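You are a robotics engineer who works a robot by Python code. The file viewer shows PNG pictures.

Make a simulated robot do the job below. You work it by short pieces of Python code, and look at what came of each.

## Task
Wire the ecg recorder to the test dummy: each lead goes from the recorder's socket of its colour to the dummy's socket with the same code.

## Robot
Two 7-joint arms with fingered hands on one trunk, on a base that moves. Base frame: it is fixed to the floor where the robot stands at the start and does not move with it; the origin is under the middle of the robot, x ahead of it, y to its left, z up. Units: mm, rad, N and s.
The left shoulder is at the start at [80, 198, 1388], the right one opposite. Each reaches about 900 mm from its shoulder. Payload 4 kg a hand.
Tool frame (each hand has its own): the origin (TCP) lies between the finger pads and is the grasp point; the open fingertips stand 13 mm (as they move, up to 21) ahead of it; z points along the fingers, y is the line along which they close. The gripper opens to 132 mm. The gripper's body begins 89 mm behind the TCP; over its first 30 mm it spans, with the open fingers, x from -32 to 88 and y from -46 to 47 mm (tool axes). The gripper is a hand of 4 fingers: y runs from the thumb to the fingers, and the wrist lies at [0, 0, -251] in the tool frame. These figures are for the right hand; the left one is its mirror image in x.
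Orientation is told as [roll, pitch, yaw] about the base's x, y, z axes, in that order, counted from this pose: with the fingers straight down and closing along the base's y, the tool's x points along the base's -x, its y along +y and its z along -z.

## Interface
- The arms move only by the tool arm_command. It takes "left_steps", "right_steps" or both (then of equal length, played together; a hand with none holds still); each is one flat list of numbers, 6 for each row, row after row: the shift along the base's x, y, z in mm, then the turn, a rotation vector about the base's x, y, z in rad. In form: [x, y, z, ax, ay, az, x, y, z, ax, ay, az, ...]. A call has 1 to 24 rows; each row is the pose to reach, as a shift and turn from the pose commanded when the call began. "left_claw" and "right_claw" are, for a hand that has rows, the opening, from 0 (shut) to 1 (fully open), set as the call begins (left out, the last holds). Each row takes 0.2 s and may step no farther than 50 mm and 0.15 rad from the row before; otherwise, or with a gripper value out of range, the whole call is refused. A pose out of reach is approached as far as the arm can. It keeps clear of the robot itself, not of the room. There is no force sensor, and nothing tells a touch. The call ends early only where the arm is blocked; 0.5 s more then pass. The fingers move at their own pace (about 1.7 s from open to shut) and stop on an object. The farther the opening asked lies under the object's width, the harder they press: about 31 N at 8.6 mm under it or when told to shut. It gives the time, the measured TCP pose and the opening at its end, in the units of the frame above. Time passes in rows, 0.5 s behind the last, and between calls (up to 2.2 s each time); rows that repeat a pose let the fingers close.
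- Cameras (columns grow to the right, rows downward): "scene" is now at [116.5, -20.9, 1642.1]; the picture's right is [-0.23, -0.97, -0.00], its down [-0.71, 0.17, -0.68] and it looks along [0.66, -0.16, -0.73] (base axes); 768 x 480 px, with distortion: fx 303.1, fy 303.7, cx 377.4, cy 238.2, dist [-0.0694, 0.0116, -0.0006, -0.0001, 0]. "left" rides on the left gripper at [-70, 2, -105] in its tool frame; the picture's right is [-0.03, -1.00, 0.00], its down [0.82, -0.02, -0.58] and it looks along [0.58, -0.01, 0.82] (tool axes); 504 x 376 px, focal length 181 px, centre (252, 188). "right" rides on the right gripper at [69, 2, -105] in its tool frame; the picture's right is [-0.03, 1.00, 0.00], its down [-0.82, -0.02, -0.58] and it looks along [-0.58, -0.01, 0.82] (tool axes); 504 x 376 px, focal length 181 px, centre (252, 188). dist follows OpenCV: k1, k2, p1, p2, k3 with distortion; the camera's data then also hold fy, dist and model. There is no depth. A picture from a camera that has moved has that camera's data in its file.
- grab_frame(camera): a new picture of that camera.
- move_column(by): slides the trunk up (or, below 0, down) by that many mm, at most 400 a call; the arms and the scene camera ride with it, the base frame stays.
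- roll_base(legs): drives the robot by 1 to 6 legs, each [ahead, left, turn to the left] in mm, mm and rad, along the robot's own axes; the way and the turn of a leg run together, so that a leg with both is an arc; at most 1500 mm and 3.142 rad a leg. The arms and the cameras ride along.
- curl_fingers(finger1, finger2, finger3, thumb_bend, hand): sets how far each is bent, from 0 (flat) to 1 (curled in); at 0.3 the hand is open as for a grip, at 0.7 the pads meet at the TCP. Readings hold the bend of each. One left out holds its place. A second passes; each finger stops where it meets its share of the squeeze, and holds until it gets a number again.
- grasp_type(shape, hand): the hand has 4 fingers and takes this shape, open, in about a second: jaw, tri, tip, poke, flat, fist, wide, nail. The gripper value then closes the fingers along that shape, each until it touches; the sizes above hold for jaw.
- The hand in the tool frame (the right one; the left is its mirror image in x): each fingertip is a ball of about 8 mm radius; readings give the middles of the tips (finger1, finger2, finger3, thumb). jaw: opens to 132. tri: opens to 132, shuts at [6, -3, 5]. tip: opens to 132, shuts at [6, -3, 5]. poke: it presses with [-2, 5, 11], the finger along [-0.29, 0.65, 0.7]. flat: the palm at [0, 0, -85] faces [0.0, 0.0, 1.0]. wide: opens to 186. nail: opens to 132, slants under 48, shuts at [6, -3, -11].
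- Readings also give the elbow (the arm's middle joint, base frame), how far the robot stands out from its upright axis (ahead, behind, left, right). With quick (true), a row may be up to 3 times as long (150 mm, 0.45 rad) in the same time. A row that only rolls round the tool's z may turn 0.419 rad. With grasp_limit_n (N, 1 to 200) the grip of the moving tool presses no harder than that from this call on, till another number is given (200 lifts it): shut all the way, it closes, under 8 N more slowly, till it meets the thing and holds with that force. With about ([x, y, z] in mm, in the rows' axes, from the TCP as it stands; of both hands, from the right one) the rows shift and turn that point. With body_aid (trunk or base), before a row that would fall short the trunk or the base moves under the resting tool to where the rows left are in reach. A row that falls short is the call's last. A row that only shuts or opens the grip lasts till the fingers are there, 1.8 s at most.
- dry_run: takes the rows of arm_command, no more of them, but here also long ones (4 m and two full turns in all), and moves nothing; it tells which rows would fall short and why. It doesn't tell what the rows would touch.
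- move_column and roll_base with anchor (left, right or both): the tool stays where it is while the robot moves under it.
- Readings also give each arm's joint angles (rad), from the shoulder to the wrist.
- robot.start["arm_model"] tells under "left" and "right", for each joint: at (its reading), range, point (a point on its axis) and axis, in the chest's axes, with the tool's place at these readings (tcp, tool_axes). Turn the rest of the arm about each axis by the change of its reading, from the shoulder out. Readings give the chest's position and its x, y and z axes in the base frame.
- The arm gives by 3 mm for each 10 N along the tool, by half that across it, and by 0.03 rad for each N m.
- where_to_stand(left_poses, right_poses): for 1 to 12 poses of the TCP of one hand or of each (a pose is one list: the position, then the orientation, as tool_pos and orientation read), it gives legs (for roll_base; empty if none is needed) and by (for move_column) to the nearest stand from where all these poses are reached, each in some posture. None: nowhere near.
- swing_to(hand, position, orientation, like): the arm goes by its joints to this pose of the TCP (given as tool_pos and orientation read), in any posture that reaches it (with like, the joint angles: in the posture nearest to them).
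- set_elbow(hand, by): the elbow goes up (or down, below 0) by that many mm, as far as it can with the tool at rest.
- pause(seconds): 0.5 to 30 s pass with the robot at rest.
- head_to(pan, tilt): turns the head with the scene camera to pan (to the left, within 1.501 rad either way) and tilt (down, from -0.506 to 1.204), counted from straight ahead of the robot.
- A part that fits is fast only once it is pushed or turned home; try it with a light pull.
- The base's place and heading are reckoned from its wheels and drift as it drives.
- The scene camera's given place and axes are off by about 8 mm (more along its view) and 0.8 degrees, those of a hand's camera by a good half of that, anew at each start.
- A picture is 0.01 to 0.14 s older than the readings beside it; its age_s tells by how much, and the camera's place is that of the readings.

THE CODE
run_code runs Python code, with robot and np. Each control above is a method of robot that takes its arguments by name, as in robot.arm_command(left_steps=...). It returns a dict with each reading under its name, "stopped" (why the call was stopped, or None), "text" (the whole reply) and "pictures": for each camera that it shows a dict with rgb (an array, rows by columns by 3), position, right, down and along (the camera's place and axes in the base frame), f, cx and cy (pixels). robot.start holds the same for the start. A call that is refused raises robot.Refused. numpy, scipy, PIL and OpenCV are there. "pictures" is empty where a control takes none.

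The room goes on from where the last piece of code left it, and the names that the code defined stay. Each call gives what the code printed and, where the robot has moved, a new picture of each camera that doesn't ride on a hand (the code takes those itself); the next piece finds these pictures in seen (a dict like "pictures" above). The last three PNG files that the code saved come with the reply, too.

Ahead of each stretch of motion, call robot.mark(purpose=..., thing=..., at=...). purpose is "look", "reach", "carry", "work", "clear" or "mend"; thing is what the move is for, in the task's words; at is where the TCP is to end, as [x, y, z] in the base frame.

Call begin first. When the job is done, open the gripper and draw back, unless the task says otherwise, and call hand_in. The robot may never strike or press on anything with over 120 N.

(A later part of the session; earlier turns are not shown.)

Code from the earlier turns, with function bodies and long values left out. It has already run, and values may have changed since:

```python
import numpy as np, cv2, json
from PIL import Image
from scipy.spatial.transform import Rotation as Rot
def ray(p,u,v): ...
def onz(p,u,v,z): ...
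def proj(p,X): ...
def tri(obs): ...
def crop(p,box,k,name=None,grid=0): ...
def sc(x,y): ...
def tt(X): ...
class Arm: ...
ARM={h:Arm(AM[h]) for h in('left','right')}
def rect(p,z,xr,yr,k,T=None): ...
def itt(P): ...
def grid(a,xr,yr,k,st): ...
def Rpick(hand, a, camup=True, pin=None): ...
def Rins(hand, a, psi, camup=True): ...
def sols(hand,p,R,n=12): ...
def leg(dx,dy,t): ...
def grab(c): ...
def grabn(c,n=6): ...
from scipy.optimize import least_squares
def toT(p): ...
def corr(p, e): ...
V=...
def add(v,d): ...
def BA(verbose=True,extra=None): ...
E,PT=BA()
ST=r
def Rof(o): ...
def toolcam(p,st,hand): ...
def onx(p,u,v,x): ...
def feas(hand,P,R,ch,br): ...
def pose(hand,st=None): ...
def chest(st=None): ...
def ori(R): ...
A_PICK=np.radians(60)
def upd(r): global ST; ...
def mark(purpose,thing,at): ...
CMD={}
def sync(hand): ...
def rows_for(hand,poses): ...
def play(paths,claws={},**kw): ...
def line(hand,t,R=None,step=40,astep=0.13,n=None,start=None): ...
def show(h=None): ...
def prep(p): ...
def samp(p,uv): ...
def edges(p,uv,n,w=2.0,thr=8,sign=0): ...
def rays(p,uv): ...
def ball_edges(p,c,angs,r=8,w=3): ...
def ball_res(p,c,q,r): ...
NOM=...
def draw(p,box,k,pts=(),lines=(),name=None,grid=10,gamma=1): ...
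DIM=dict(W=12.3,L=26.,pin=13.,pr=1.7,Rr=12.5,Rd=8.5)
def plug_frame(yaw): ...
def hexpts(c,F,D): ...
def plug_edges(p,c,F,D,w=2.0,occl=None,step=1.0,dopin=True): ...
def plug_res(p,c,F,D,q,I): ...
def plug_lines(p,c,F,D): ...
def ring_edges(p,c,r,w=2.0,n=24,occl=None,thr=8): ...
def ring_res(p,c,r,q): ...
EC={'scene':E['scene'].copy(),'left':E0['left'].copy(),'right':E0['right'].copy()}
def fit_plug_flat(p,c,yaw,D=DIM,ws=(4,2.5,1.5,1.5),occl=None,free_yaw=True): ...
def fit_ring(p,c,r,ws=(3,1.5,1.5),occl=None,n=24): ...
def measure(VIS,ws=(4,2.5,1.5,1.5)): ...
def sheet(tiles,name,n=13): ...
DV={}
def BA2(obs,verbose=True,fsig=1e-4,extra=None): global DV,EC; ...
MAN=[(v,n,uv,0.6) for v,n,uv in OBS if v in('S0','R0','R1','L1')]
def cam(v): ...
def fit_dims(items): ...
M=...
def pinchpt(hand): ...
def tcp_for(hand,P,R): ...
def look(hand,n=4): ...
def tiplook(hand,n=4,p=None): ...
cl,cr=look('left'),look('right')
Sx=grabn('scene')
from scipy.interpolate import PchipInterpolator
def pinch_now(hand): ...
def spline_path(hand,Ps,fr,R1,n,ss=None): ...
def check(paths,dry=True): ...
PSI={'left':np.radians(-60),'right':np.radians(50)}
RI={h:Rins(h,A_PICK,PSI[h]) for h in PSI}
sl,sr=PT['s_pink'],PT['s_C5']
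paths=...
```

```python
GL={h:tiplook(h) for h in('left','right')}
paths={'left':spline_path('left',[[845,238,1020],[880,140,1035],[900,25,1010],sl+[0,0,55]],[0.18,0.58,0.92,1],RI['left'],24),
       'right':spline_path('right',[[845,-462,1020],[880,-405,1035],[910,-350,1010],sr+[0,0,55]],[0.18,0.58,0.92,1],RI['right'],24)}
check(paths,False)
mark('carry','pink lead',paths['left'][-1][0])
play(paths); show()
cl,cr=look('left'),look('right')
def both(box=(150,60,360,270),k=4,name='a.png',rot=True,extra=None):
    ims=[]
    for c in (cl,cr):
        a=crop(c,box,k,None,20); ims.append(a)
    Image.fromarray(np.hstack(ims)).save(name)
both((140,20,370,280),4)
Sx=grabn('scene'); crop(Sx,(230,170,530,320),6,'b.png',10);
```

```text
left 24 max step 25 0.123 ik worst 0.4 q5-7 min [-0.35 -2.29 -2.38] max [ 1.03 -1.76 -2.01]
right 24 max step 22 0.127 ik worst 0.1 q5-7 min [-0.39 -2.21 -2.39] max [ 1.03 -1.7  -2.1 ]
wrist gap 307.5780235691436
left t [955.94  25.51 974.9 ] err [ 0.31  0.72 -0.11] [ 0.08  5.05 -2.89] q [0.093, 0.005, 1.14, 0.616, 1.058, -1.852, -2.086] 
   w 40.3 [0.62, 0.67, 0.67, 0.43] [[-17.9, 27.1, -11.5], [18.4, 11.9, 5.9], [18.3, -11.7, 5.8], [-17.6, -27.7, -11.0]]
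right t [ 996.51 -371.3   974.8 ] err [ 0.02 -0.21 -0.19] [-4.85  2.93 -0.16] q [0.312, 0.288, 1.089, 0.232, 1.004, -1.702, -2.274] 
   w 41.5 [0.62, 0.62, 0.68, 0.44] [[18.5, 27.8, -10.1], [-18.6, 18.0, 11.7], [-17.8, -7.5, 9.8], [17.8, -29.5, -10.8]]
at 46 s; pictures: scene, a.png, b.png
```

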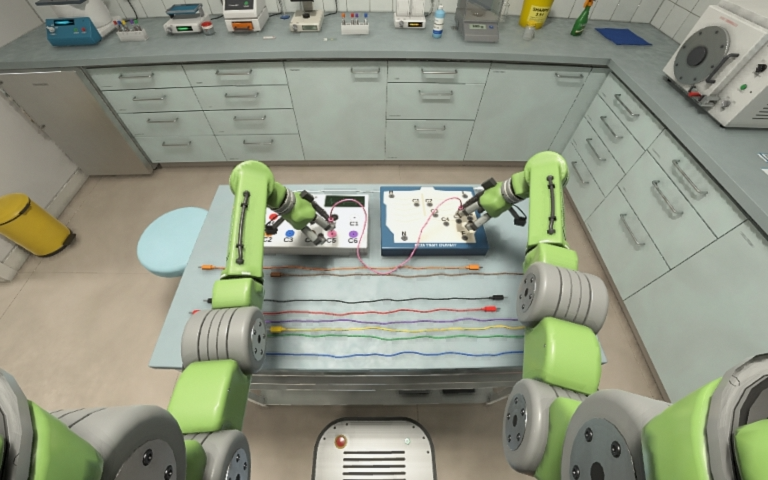

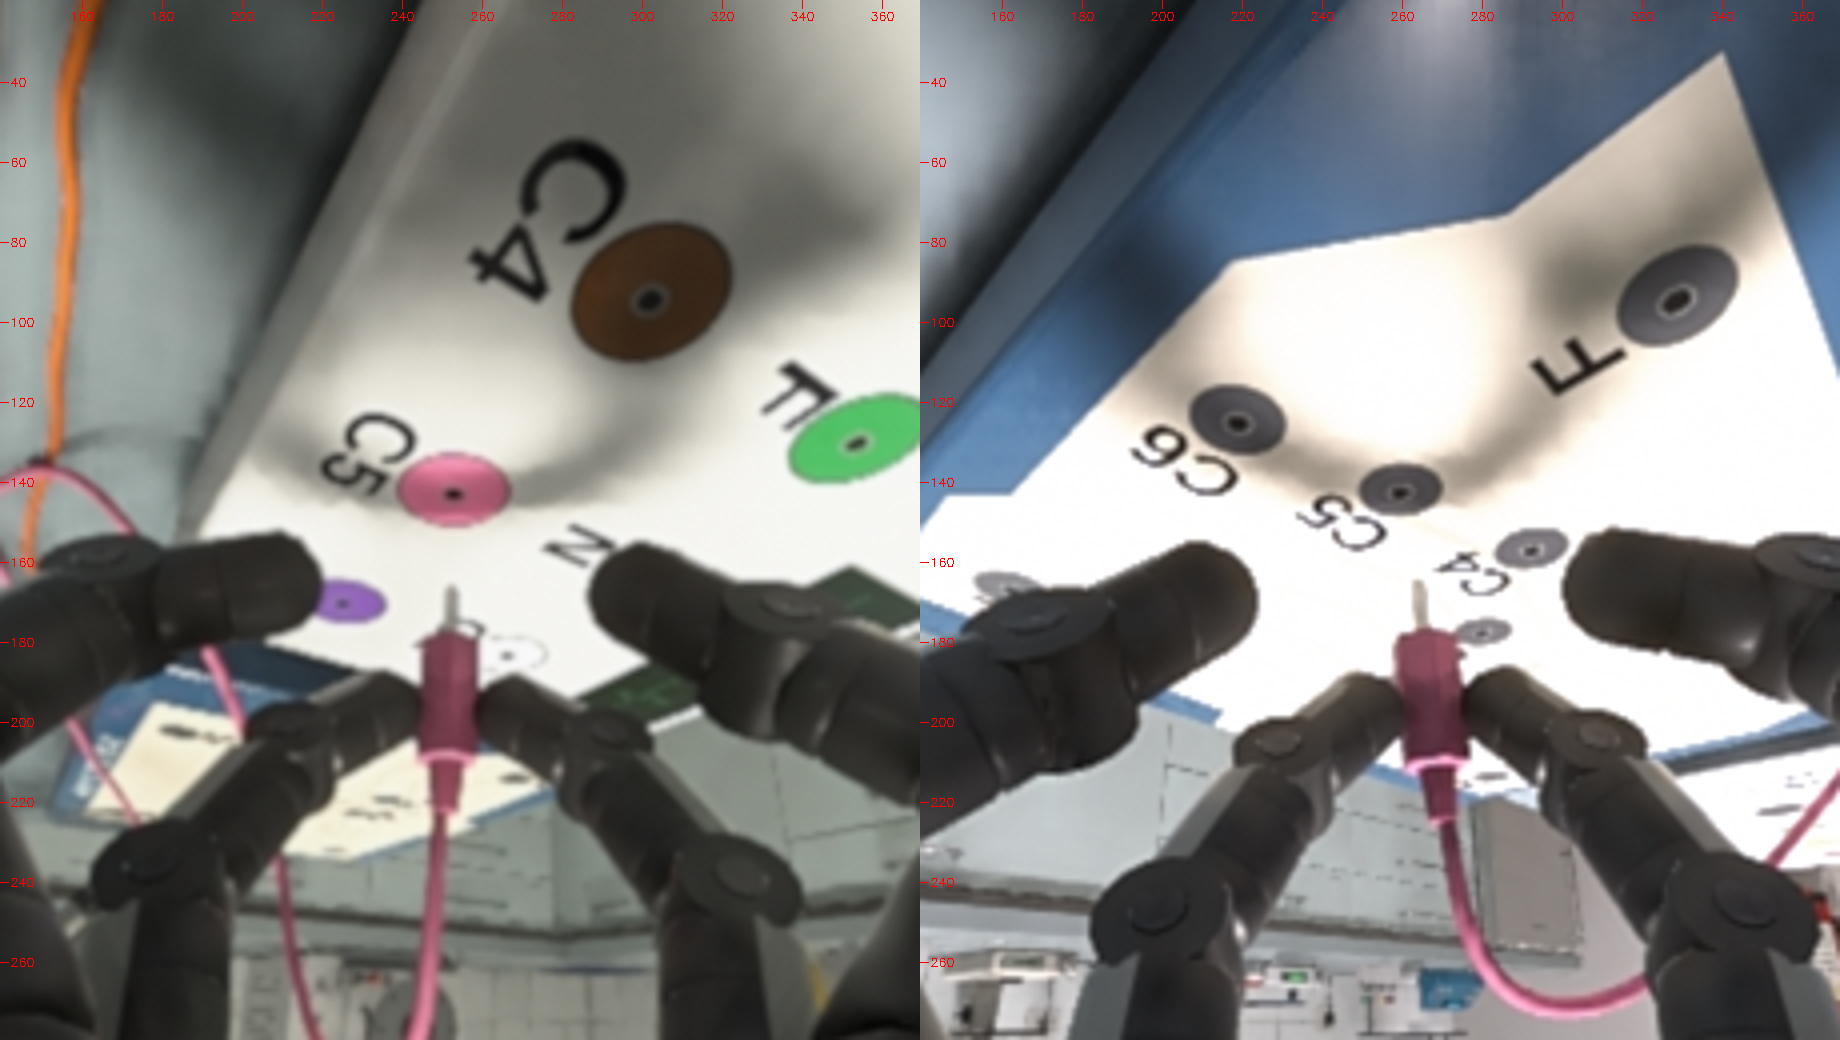

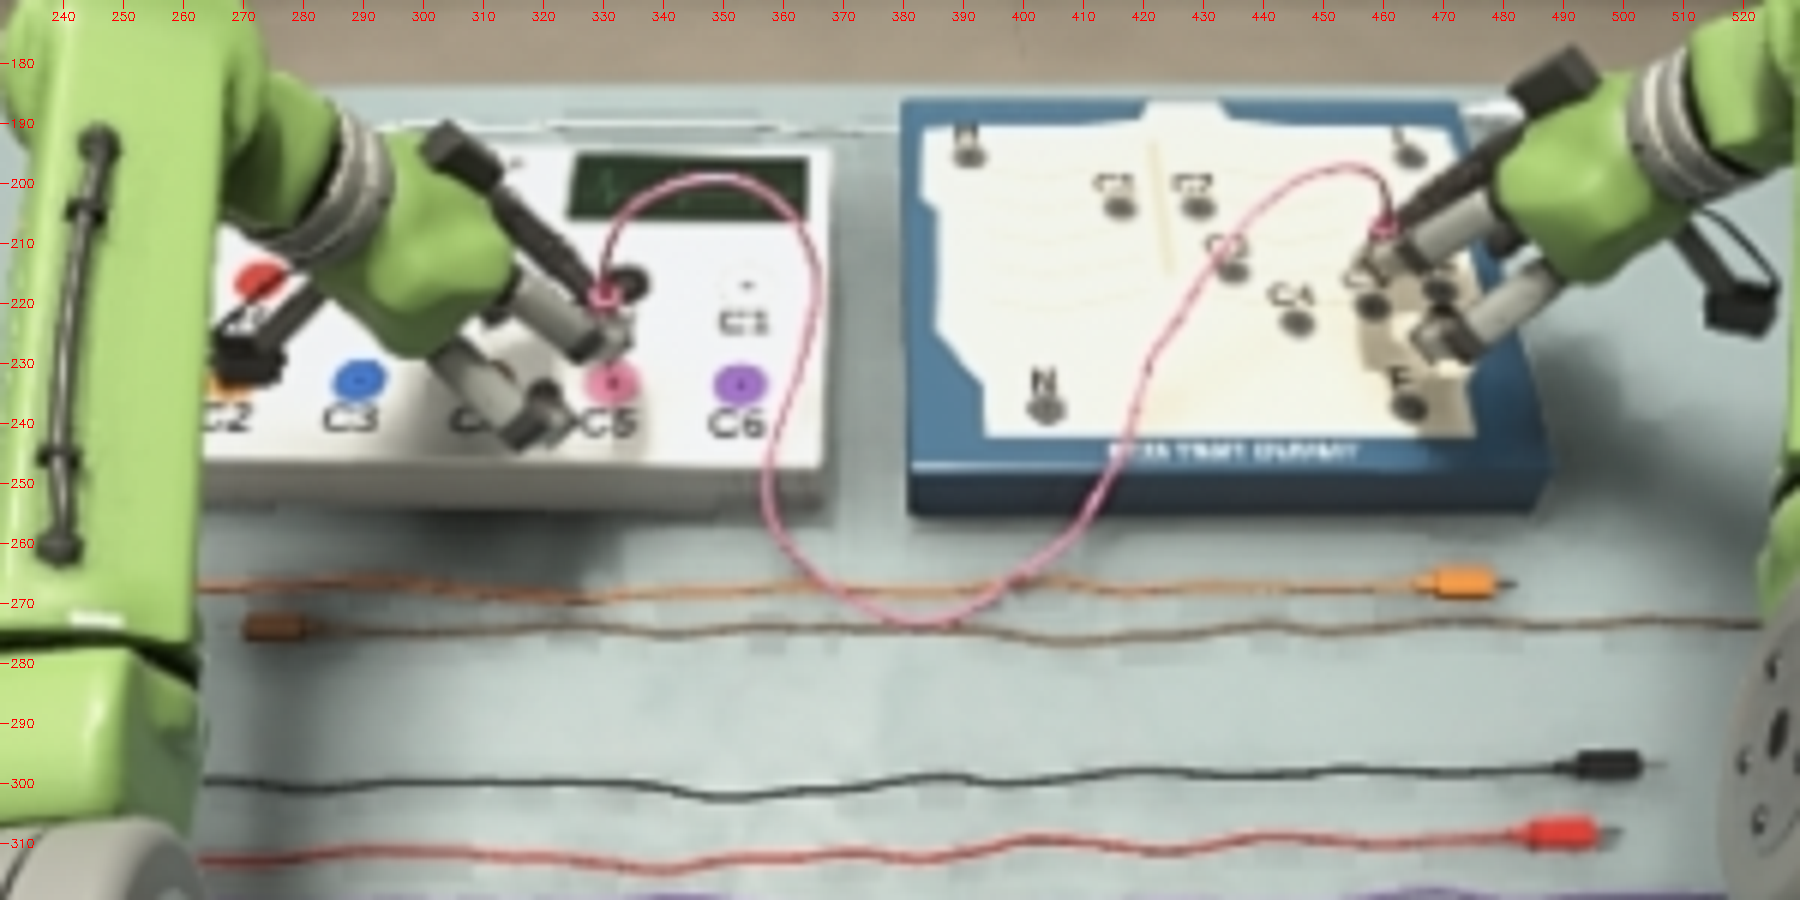

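```python
NV=[7]
def addview(hand,n=6):
    raw=grabn(hand,n); nm=hand[0].upper()+str(NV[0]); NV[0]+=1; V[nm]=(hand,1,toT(raw)); prep(V[nm][2]); return nm
def meas_socks(v,ks,ws=(4,2,1.5),show_=True):
    pc=cam(v); out=[];tiles=[]
    for k in ks:
        f=fit_ring(pc,PT['s_'+k],DIM['Rd'] if k[0].isupper() else DIM['Rr'],ws=ws,n=36)
        if f is None: print('no',k); continue
        uv=proj(pc,f[0])[0]; out.append((v,'s_'+k,uv,0.2)); b=(int(uv[0])-24,int(uv[1])-24,int(uv[0])+24,int(uv[1])+24)
        a=draw(pc,b,6,[(f[3],(255,0,0)),(uv,(0,255,0))],grid=0); cv2.putText(a,v+k+' %.2f %.2f'%(f[1],f[2]),(2,12),0,0.5,(255,0,0),1); tiles.append(a)
        print(v,k,f[0]-PT['s_'+k],'r %.2f res %.2f n %d'%(f[1],f[2],len(f[3])))
    return out,tiles
vl,vr=addview('left'),addview('right')
o1,t1=meas_socks(vl,['pink','brown','green','purple']); o2,t2=meas_socks(vr,['C5','C6','F','C4'])
sheet(t1+t2,'a.png',4)
M=[o for o in M if not(o[0] in('L1','L3') and o[1] in('p_yellowL',))]
ALL=[o for o in MAN if o[0] in('S0','R0')]+M+o1+o2
s=BA2(ALL)
```

```text
L7 pink [ 1.02 -1.68  0.  ] r 13.39 res 0.13 n 36
L7 brown [ 1.63 -0.79  0.  ] r 13.14 res 0.05 n 36
L7 green [ 2.36 -0.93  0.  ] r 13.19 res 0.10 n 36
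L7 purple [ 0.93 -1.92  0.  ] r 12.79 res 0.05 n 27
R8 C5 [-0.87  1.32  0.  ] r 8.92 res 0.08 n 36
R8 C6 [-0.53  0.95  0.  ] r 9.03 res 0.04 n 36
R8 F [-1.45  1.2   0.  ] r 9.00 res 0.04 n 36
R8 C4 [-1.    1.68  0.  ] r 8.73 res 0.11 n 36
rms 0.47831040173637324 z [885.92 925.4  925.44] [0.58 0.58 0.47] base [ 0.22 -1.1   2.84]
scene [ 1.82 -0.34 11.66  3.66 12.12  0.8  -0.  ] [2.18 2.05 0.91 2.33 2.22 0.95 0.1 ]
left [-0.12  1.09 -2.3   5.8  -1.32 -7.41 -0.  ] [0.33 0.37 0.26 2.71 1.95 1.51 0.1 ]
right [-6.11 -2.18  9.08 -2.52  0.71  2.7  -0.  ] [0.19 0.19 0.21 1.26 1.1  0.91 0.1 ]
{'L1': 0.05, 'L3': 0.12, 'L5': 0.07, 'L6': 0.08, 'L7': 0.03, 'R0': 0.42, 'R1': 0.15, 'R2': 0.07, 'R3': 0.05, 'R4': 0.09, 'R5': 0.15, 'R6': 0.02, 'R8': 0.02, 'S0': 0.17, 'S1': 0.11, 'S5': 0.13, 'S6': 0.07}
at 46 s; pictures: a.png
```

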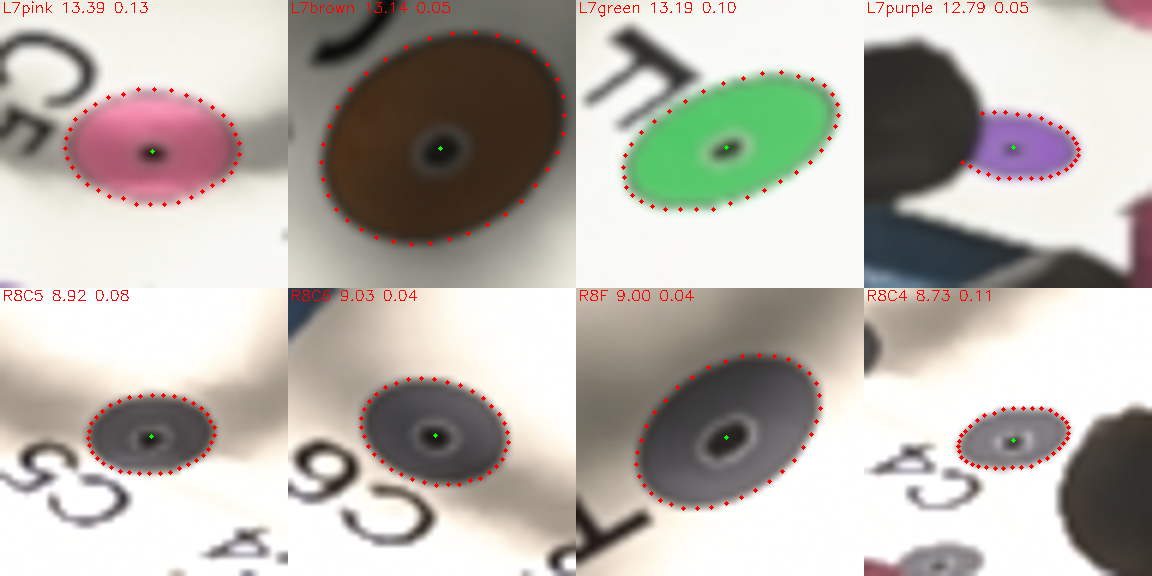

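```python
DIM.update(Rd=8.95,Rr=13.05)
def F_tool(hand,a=None):
    a=A_PICK if a is None else a; R=Rpick(hand,a); return R.T@plug_frame(np.pi/2 if hand=='left' else -np.pi/2)
def tips_mid(hand,st=None): return np.array((st or ST)[hand+'_fingertips'])[1:3]
def fit_inhand(hand,c,tips,off=-2.8,soff=0.8,spitch=0.02,x0=None,ws=(4,2.5,1.5,1.2),name=None,a=None,F0=None,verbose=True):
    F0=F_tool(hand,a) if F0 is None else F0; m=tips.mean(0)
    def mk(x):
        F=F0@Rot.from_rotvec([x[5],x[3],x[4]]).as_matrix(); return m+F@x[:3],F
    tu=proj(c,tips); tr=8*c['f']/((m-c['position'])@c['along'])
    occl=lambda P:(np.linalg.norm(P[:,None]-tu[None],axis=2).min(1)<tr+1.5)
    x=np.array([3.5,0,off,0,0,0.]) if x0 is None else x0.copy()
    for w in ws:
        cc,F=mk(x); q,I=plug_edges(c,cc,F,DIM,w,occl,step=0.7,dopin=w<3)
        def f(y):
            cc,F=mk(y); return np.r_[plug_res(c,cc,F,DIM,q,I)/0.5,(y[2]-off)/soff,y[3]/spitch,y[5]/0.1,y[1]/2,y[4]/0.2]
        s=least_squares(f,x,loss='soft_l1',x_scale=[1,1,1,.05,.05,.05]); x=s.x
    cc,F=mk(x); tip=cc+F[:,0]*(DIM['L']/2+DIM['pin'])
    if verbose: print(hand,'along,side,off',x[:3],'pitch,yaw,roll deg',np.degrees(x[3:]),'tip',tip,'res %.2f'%(np.median(np.abs(s.fun))*.5),len(q))
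    uv=proj(c,cc)[0].astype(int); im=draw(c,(uv[0]-30,uv[1]-38,uv[0]+30,uv[1]+36),12,[(q,(255,255,0)),(tu,(0,255,255))],plug_lines(c,cc,F,DIM),gamma=0.7)
    return dict(c=cc,F=F,tip=tip,x=x,im=im)
TL={'left':tiplook('left',p=V[vl][2]),'right':tiplook('right',p=V[vr][2])}
IH={}
for h in('left','right'):
    fit_inhand(h,GL[h],tips_mid(h)); fit_inhand(h,TL[h],tips_mid(h),soff=5,spitch=0.02); fit_inhand(h,TL[h],tips_mid(h),soff=0.8,spitch=0.2); IH[h]=fit_inhand(h,TL[h],tips_mid(h))
Image.fromarray(np.hstack([IH[h]['im'] for h in IH])).save('a.png')
```

```text
left along,side,off [ 3.55 -0.09 -1.33] pitch,yaw,roll deg [ 2.33 -0.55 -0.01] tip [ 5.58 -0.28 33.08] res 0.26 65
left along,side,off [ 4.99 -0.22 -4.81] pitch,yaw,roll deg [-0.3  -0.42  0.07] tip [ 6.61 -0.35 35.46] res 0.14 65
left along,side,off [ 7.25 -0.2  -3.18] pitch,yaw,roll deg [14.06 -0.65 -0.21] tip [12.14 -0.5  39.17] res 0.12 53
left along,side,off [ 4.01 -0.16 -3.07] pitch,yaw,roll deg [-0.15 -0.59  0.91] tip [ 5.68 -0.33 33.77] res 0.13 67
right along,side,off [ 2.01  0.   -1.66] pitch,yaw,roll deg [ 0.77  2.39 12.35] tip [-5.59  3.67 36.33] res 0.15 75
right along,side,off [ 5.3  -1.46 -7.64] pitch,yaw,roll deg [-0.91  2.89  8.61] tip [-8.43  3.98 41.97] res 0.20 70
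right along,side,off [ 3.19  0.02 -2.9 ] pitch,yaw,roll deg [2.69 2.42 2.99] tip [-7.14  3.8  38.41] res 0.14 62
right along,side,off [ 3.06  0.02 -3.19] pitch,yaw,roll deg [-0.16  2.62  2.98] tip [-6.09  3.72 37.86] res 0.17 71
at 46 s; pictures: a.png
```

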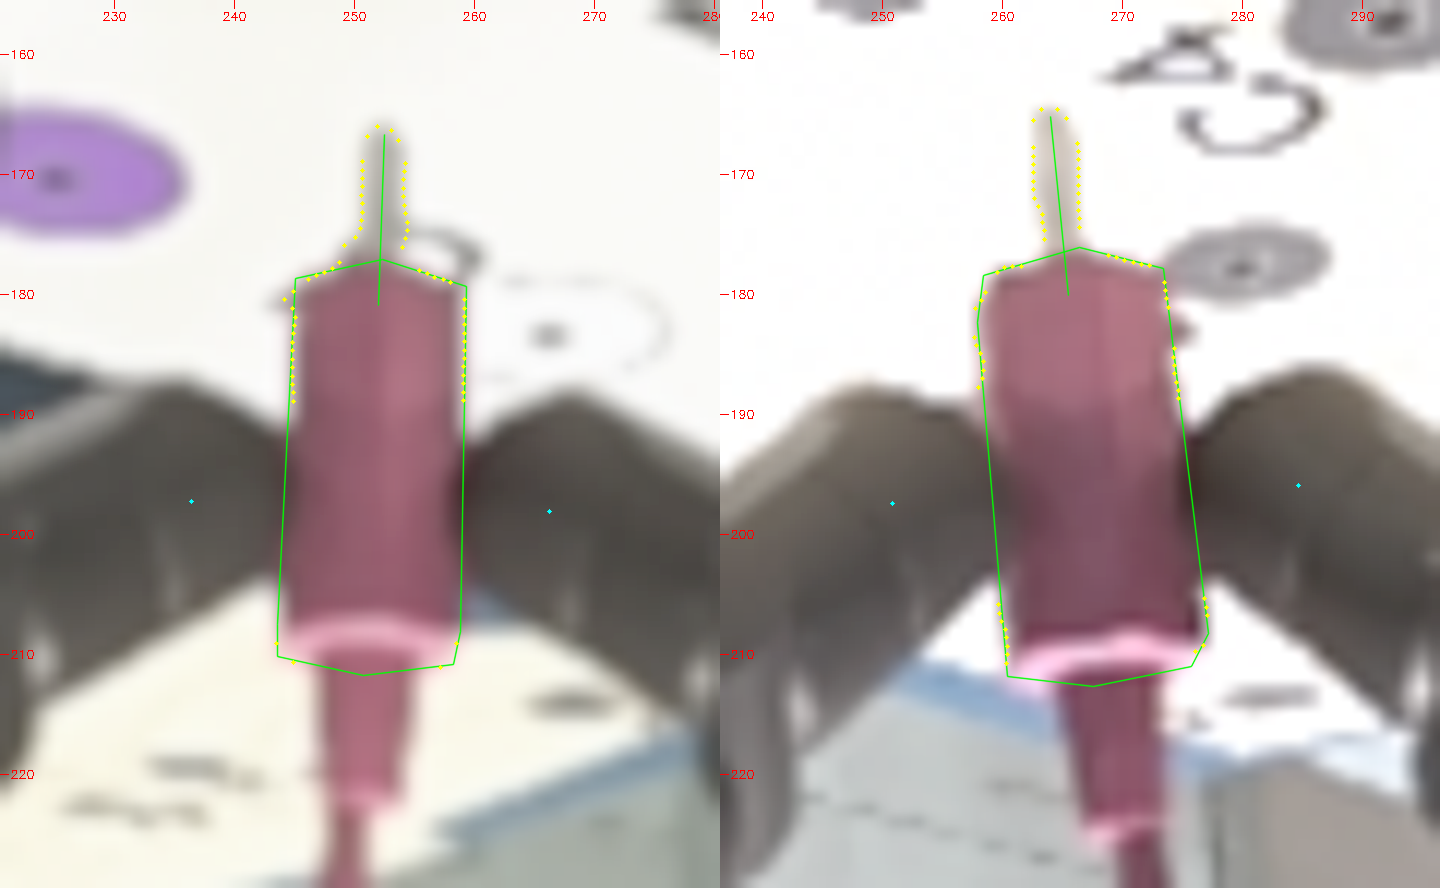

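```python
def rad(k): return DIM['Rd'] if k[0].isupper() else DIM['Rr']
def camM(p): return np.stack([p['right'],p['down'],p['along']],1)
def tool_from_cam(hand,pc):
    m=corr(NOM[hand],EC[hand]); u,_,vt=np.linalg.svd(camM(pc)@camM(m).T); R=u@vt
    return pc['position']-R@m['position'],R
def occl_fn(hand,pc,plug=True):
    """image points hidden by fingertips or the held plug"""
    m=corr(NOM[hand],EC[hand]); tp=np.array(ST[hand+'_fingertips']); B=[]
    for c in tp:
        d=np.array([0,np.sign(c[1])*0.85,-0.5])
        for s_,r in((0,9),(8,9),(16,10),(25,12)): B.append((c+d*s_,r))
    if plug and hand in IH:
        e=IH[hand]['F'][:,0]
        for s_ in(-12,-6,0,6,11): B.append((IH[hand]['c']+e*s_,7.5))
        for s_ in np.arange(13,26,1.5): B.append((IH[hand]['c']+e*s_,2.4))
    C_=np.array([b[0] for b in B]); uv=proj(m,C_); rr=np.array([b[1] for b in B])*m['f']/((C_-m['position'])@m['along'])+1.2
    return lambda P:(np.linalg.norm(P[:,None]-uv[None],axis=2)<rr).any(1)
def locate(hand,ks,n=4,v=None,verbose=True,addobs=True):
    v=v or addview(hand,n); p=V[v][2]; dv=np.zeros(7); oc=occl_fn(hand,p); info={}
    for w in(4,2,1.3):
        pc=corr(p,EC[hand]+dv); Q={}
        for k in ks:
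            q=ring_edges(pc,PT['s_'+k],rad(k),w,36,oc)
            if len(q)>=10: Q[k]=q
        def f(x):
            c=corr(p,EC[hand]+np.r_[x[:6],0])
            return np.concatenate([ring_res(c,PT['s_'+k]+np.r_[x[7+3*i:9+3*i],0],rad(k)+x[9+3*i],q)/0.35 for i,(k,q) in enumerate(Q.items())]+[x[:6]/[.8,.8,.8,.001,.001,.001],[x[6]],x[7:]/np.ravel([[0.05 if k==ks[0] else SIG.get(k,0.6)]*2+[0.15] for k in Q])])
        s=least_squares(f,np.r_[dv[:6],0,np.zeros(3*len(Q))],loss='cauchy' if w<2 else 'soft_l1',x_scale='jac'); dv=np.r_[s.x[:6],0]
    DV[v]=dv; pc=cam(v); t,R=tool_from_cam(hand,pc)
    for i,(k,q) in enumerate(Q.items()):
        X=PT['s_'+k]+np.r_[s.x[7+3*i:9+3*i],0]; f_=fit_ring(pc,X,rad(k),ws=(1.3,),occl=oc,n=36)
        if f_ is not None and len(f_[3])>=26 and f_[2]<0.15 and abs(f_[1]-rad(k))<0.4:
            info[k]=(f_[0]-PT['s_'+k])[:2].round(2).tolist()
            if addobs: ALL.append((v,'s_'+k,proj(pc,f_[0])[0],0.2))
    if verbose: print(v,'dv',dv[:3],'n',{k:len(q) for k,q in Q.items()},info,'t-cmd',t-CMD[hand][0])
    return dict(v=v,t=t,R=R,cam=pc,Q=Q)
SIG={k:0.2 for k in('pink','brown','green','purple','C5','C6','F','C4')}
def aim(hand,loc,sock,h,upright=True):
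    """command pose that puts the pin tip h above the hole"""
    t,R=loc['t'],loc['R']; tip=t+R@IH[hand]['tip']; e=R@IH[hand]['F'][:,0]
    d=PT['s_'+sock]+[0,0,h]-tip; psi=np.arctan2(R[1,2],R[0,2]); fw=np.array([np.cos(psi),np.sin(psi),0]); sd=np.array([-np.sin(psi),np.cos(psi),0]); r=tip-PT['s_'+sock]
    print(hand,sock,'tip: fwd %.2f left %.2f up %.2f  tilt fwd %.1f left %.1f deg'%(r@fw,r@sd,r[2],np.degrees(e@fw),np.degrees(e@sd)))
    dR=Rot.from_rotvec(np.cross(e,[0,0,-1.])).as_matrix() if upright else np.eye(3)
    tc,Rc=CMD[hand]; R2=dR@Rc; t2=tc+Rc@IH[hand]['tip']+d-R2@IH[hand]['tip']
    return t2,R2
def pinview(hand,loc,sock,k=10,half=45):
    c=loc['cam']; uv=proj(c,PT['s_'+sock])[0]; u,v=uv.astype(int); tip=loc['t']+loc['R']@IH[hand]['tip']
    return draw(c,(u-half,v-30,u+half,v+60),k,[(uv,(0,255,0)),(proj(c,tip),(255,0,0))],gamma=0.8)
LO={'left':locate('left',['pink','brown','green','purple'],v=vl,addobs=False),'right':locate('right',['C5','C6','F','C4'],v=vr,addobs=False)}
SO={'left':'pink','right':'C5'}
paths={h:line(h,*aim(h,LO[h],SO[h],3.0),n=3) for h in SO}
mark('carry','pink lead',paths['left'][-1][0])
play(paths); show()
LO={'left':locate('left',['pink','brown','green']),'right':locate('right',['C5','C6','F'])}
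for h in SO: aim(h,LO[h],SO[h],3.0)
Image.fromarray(np.hstack([pinview(h,LO[h],SO[h]) for h in SO])).save('a.png')
```

```text
L7 dv [-0.57 -0.56 -0.03] n {'pink': 36, 'brown': 36, 'green': 36, 'purple': 21} {'pink': [0.01, 0.01], 'brown': [0.01, -0.0], 'green': [0.09, -0.03]} t-cmd [-0.76  0.31  0.87]
R8 dv [-0.65 -0.08  0.3 ] n {'C5': 36, 'C6': 36, 'F': 36, 'C4': 28} {'C5': [-0.01, -0.0], 'C6': [0.01, -0.04], 'F': [-0.02, -0.04], 'C4': [0.01, 0.1]} t-cmd [-0.79 -0.87 -0.  ]
left pink tip: fwd 2.88 left 0.29 up 24.05  tilt fwd -0.2 left 0.4 deg
right C5 tip: fwd 5.21 left 3.02 up 19.67  tilt fwd -0.6 left -2.6 deg
left t [953.77  26.96 954.4 ] err [-0.32 -0.35  0.51] [ 0.73  0.57 -2.91] q [0.101, 0.002, 1.119, 0.586, 1.042, -1.792, -2.142] 
   w 40.3 [0.62, 0.67, 0.67, 0.43] [[-17.9, 27.1, -11.5], [18.4, 11.9, 5.9], [18.3, -11.7, 5.8], [-17.6, -27.7, -11.0]]
right t [ 996.06 -377.96  957.1 ] err [-0.24  0.14 -0.79] [-3.29  0.46  0.53] q [0.335, 0.354, 0.977, 0.234, 1.037, -1.707, -2.295] 
   w 41.5 [0.62, 0.62, 0.68, 0.44] [[18.5, 27.8, -10.1], [-18.6, 18.0, 11.7], [-17.8, -7.5, 9.8], [17.8, -29.5, -10.8]]
L9 dv [0.86 0.84 0.22] n {'pink': 33, 'brown': 36, 'green': 29} {'pink': [-0.08, 0.07], 'brown': [0.06, -0.05], 'green': [0.14, -0.05]} t-cmd [-1.12 -0.09  1.06]
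R10 dv [-0.11  0.34 -1.58] n {'C5': 31, 'C6': 36, 'F': 36} {'C5': [-0.03, -0.02], 'C6': [0.04, 0.01], 'F': [0.03, 0.01]} t-cmd [-1.57 -0.67  0.58]
left pink tip: fwd 0.19 left -0.44 up 3.21  tilt fwd 0.0 left 0.1 deg
right C5 tip: fwd -0.19 left 0.61 up 3.65  tilt fwd 0.2 left -0.2 deg
at 48 s; pictures: scene, a.png
```

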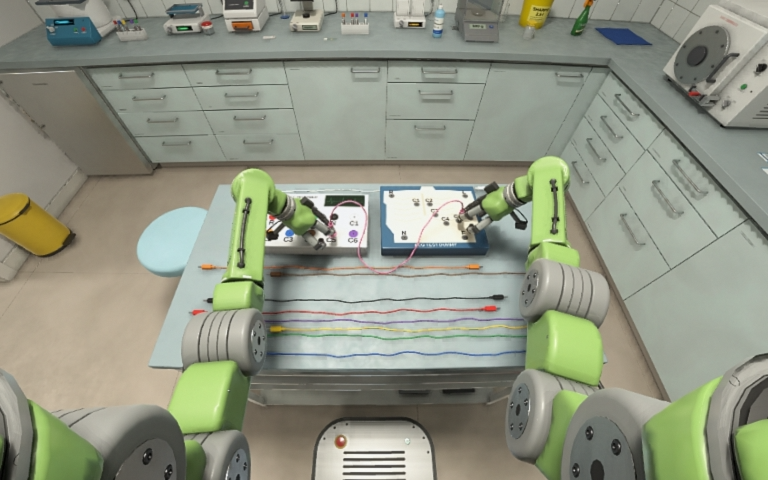

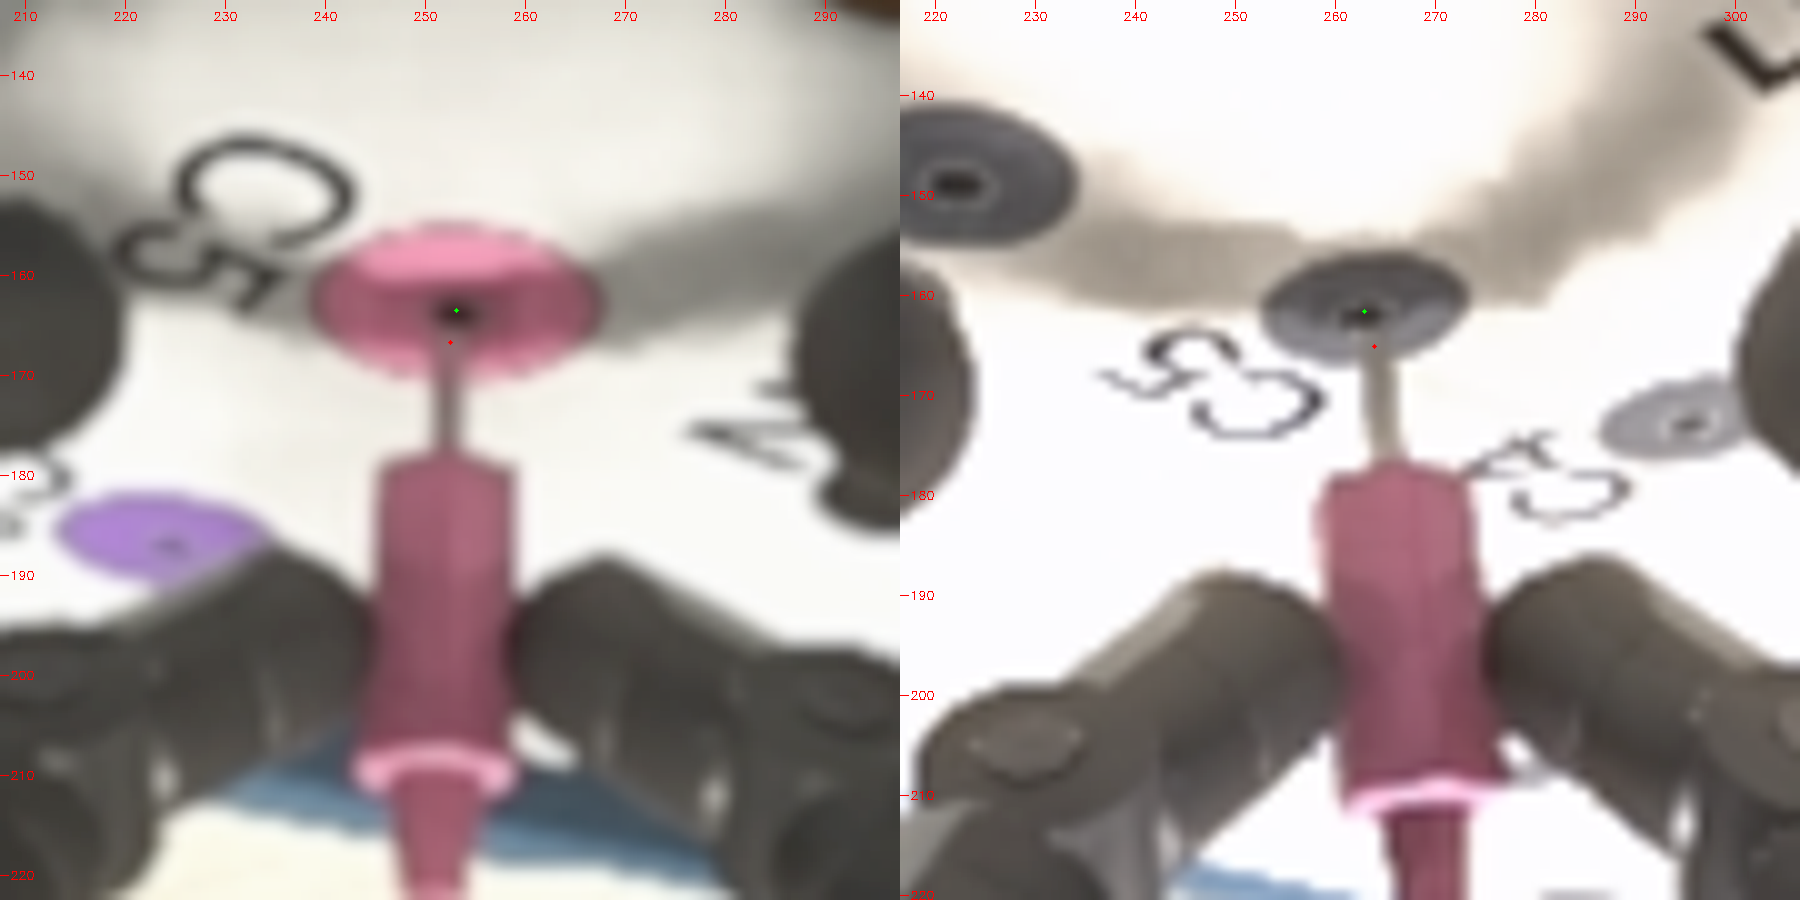

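```python
paths={}
for h in SO:
    t,R=aim(h,LO[h],SO[h],1.5,upright=False); a_=line(h,t,R,n=1); paths[h]=a_+line(h,t+[0,0,-4],R,n=3,start=a_[-1])
mark('work','plugs of the pink lead',paths['left'][-1][0])
play(paths); show()
LO={'left':locate('left',['pink','brown','green']),'right':locate('right',['C5','C6','F'])}
for h in SO: aim(h,LO[h],SO[h],3.0)
Image.fromarray(np.hstack([pinview(h,LO[h],SO[h]) for h in SO])).save('a.png')
```

```text
left pink tip: fwd 0.19 left -0.44 up 3.21  tilt fwd 0.0 left 0.1 deg
right C5 tip: fwd -0.19 left 0.61 up 3.65  tilt fwd 0.2 left -0.2 deg
left t [955.09  27.47 949.9 ] err [ 0.71 -0.23  1.72] [-1.42 -1.68 -1.4 ] q [0.101, 0.009, 1.101, 0.585, 1.035, -1.778, -2.154] 
   w 40.3 [0.62, 0.67, 0.67, 0.43] [[-17.9, 27.1, -11.5], [18.4, 11.9, 5.9], [18.3, -11.7, 5.8], [-17.6, -27.7, -11.0]]
right t [ 997.55 -377.73  952.3 ] err [0.64 0.57 0.56] [-3.29  0.46  0.53] q [0.335, 0.365, 0.955, 0.234, 1.031, -1.693, -2.307] 
   w 41.5 [0.62, 0.62, 0.68, 0.44] [[18.5, 27.8, -10.1], [-18.6, 18.0, 11.7], [-17.8, -7.5, 9.8], [17.8, -29.5, -10.8]]
L11 dv [-0.17  1.33 -1.4 ] n {'pink': 31, 'brown': 36, 'green': 24} {'brown': [-0.04, -0.03]} t-cmd [-0.27 -0.49  1.83]
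R12 dv [ 0.41  1.01 -0.89] n {'C5': 32, 'C6': 27, 'F': 36} {'C5': [-0.01, 0.03], 'C6': [0.03, -0.01], 'F': [0.06, -0.07]} t-cmd [-0.85 -0.23  1.66]
left pink tip: fwd 0.86 left 0.58 up -1.65  tilt fwd 0.2 left 0.2 deg
right C5 tip: fwd 0.77 left -0.28 up -1.42  tilt fwd 0.2 left -0.1 deg
at 49 s; pictures: scene, a.png
```

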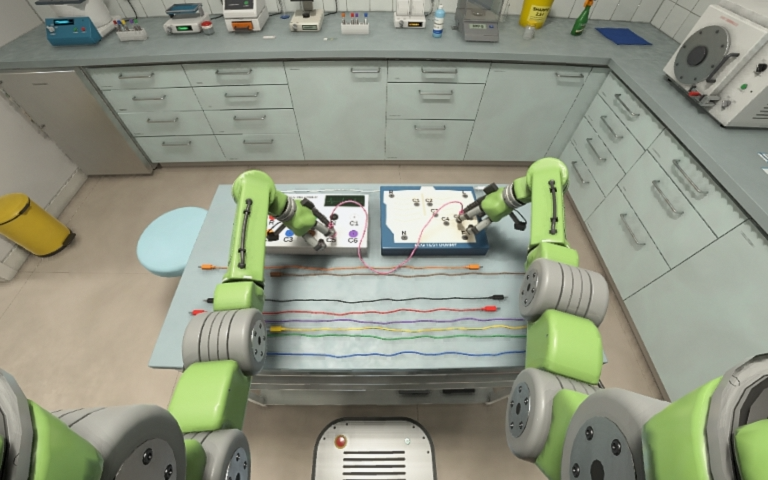

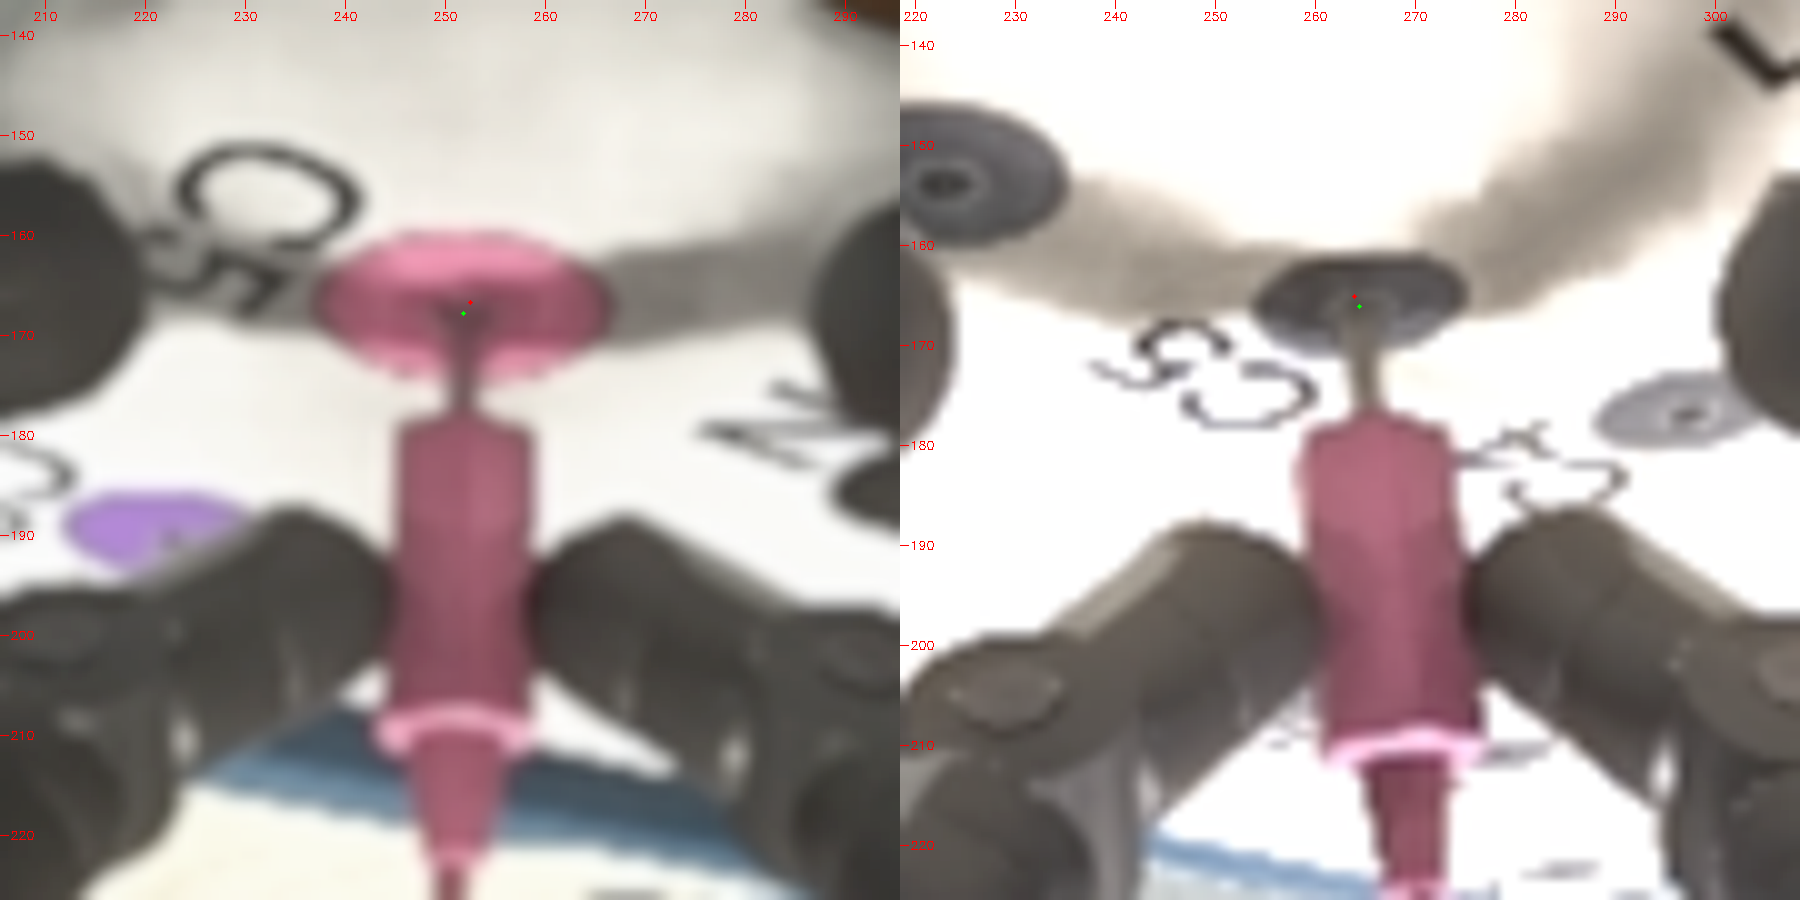

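```python
paths={h:line(h,CMD[h][0]+[0,0,-5],n=3) for h in SO}
play(paths); show()
LO={'left':locate('left',['pink','brown','green']),'right':locate('right',['C5','C6','F'])}
for h in SO: aim(h,LO[h],SO[h],3.0)
Image.fromarray(np.hstack([pinview(h,LO[h],SO[h]) for h in SO])).save('a.png')
```

```text
left t [955.11  26.04 945.9 ] err [ 0.72 -1.66  2.72] [-1.86 -2.93 -2.9 ] q [0.101, 0.014, 1.089, 0.583, 1.033, -1.766, -2.166] 
   w 40.3 [0.62, 0.67, 0.67, 0.43] [[-17.9, 27.1, -11.5], [18.4, 11.9, 5.9], [18.3, -11.7, 5.8], [-17.6, -27.7, -11.0]]
right t [ 997.11 -378.03  948.8 ] err [0.2  0.27 2.06] [-2.   -4.13  1.  ] q [0.335, 0.367, 0.942, 0.237, 1.03, -1.681, -2.318] 
   w 41.5 [0.62, 0.62, 0.68, 0.44] [[18.5, 27.8, -10.1], [-18.6, 18.0, 11.7], [-17.8, -7.5, 9.8], [17.8, -29.5, -10.8]]
L13 dv [-0.12  0.03 -2.13] n {'pink': 29, 'brown': 36, 'green': 22} {'pink': [-0.11, 0.13], 'brown': [0.16, -0.14]} t-cmd [-0.34 -0.37  3.71]
R14 dv [-0.13 -0.69 -0.02] n {'C5': 24, 'C6': 22, 'F': 36} {'F': [-0.04, -0.03]} t-cmd [-1.64 -0.44  3.16]
left pink tip: fwd 0.71 left 0.58 up -4.78  tilt fwd 0.2 left 0.2 deg
right C5 tip: fwd 0.20 left 0.12 up -4.88  tilt fwd 0.3 left -0.3 deg
at 50 s; pictures: scene, a.png
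```

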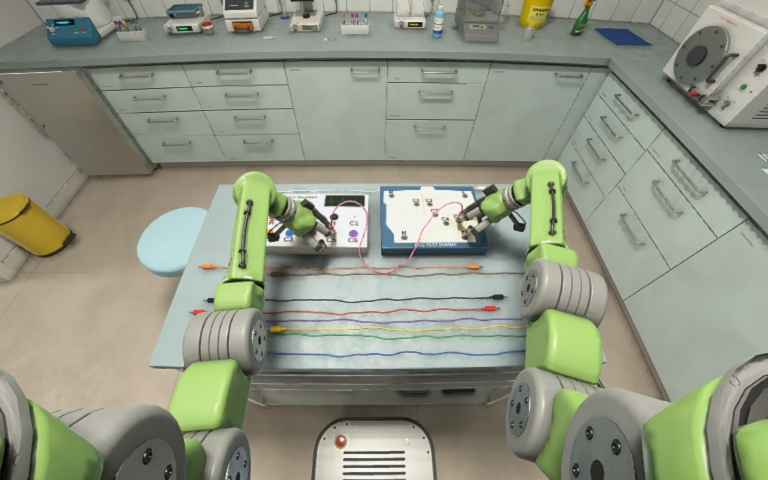

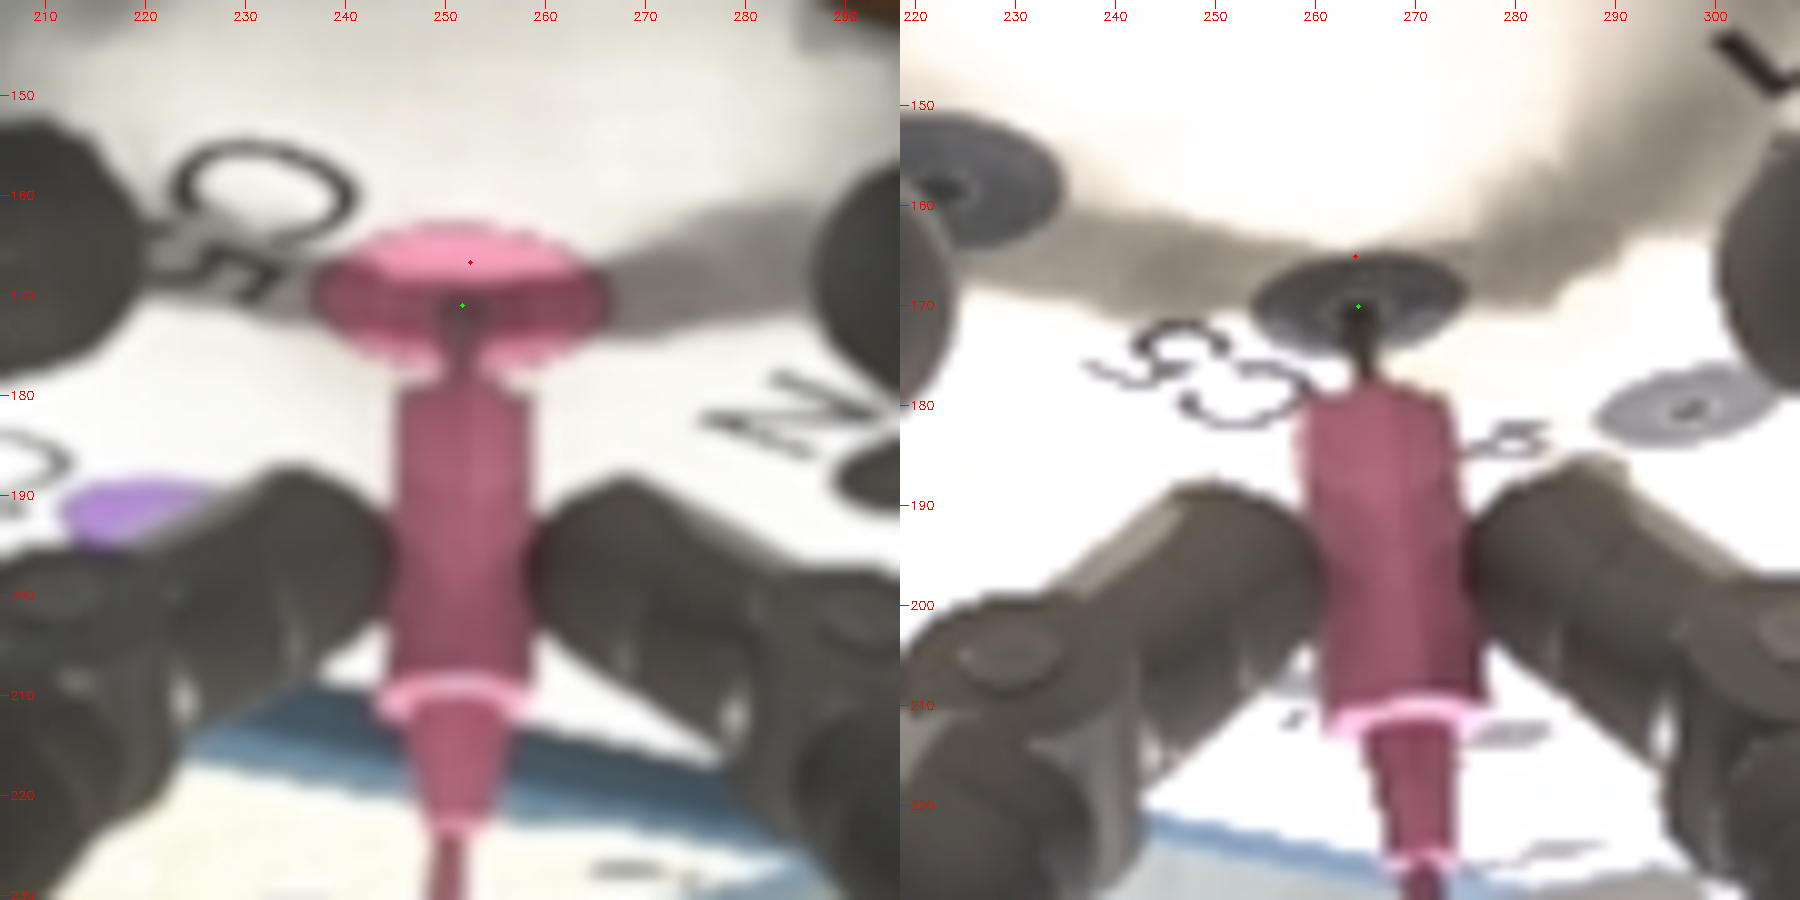

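```python
paths={h:line(h,CMD[h][0]+[0,0,-11],n=5) for h in SO}
play(paths); show()
LO={'left':locate('left',['brown','pink','green']),'right':locate('right',['F','C5','C6'])}
for h in SO: aim(h,LO[h],SO[h],3.0)
Image.fromarray(np.hstack([pinview(h,LO[h],SO[h]) for h in SO])).save('a.png')
```

```text
left t [955.33  28.24 937.  ] err [0.94 0.54 4.82] [-6.18 -7.43 -2.88] q [0.105, 0.021, 1.061, 0.583, 1.026, -1.74, -2.192] 
   w 40.2 [0.62, 0.67, 0.68, 0.42] [[-17.9, 27.1, -11.5], [18.4, 11.9, 5.9], [18.3, -11.7, 5.8], [-17.6, -27.7, -11.0]]
right t [ 996.6  -378.97  940.7 ] err [-0.31 -0.67  4.96] [-0.88 -7.4  -0.02] q [0.339, 0.382, 0.904, 0.239, 1.023, -1.656, -2.34] 
   w 41.5 [0.62, 0.62, 0.69, 0.44] [[18.5, 27.8, -10.1], [-18.1, 17.6, 11.4], [-18.2, -6.4, 9.4], [17.8, -29.5, -10.8]]
L15 dv [ 0.54 -0.13 -2.12] n {'brown': 31, 'pink': 22, 'green': 17} {'brown': [0.03, 0.0]} t-cmd [-0.76  0.53  5.66]
R16 dv [-0.31  0.06 -1.79] n {'F': 36, 'C5': 10, 'C6': 17} {'F': [0.0, -0.03]} t-cmd [-1.64 -1.28  5.21]
left pink tip: fwd -0.09 left 0.65 up -13.67  tilt fwd 0.6 left 0.3 deg
right C5 tip: fwd -0.40 left -0.34 up -13.75  tilt fwd 0.5 left -0.4 deg
at 51 s; pictures: scene, a.png
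```

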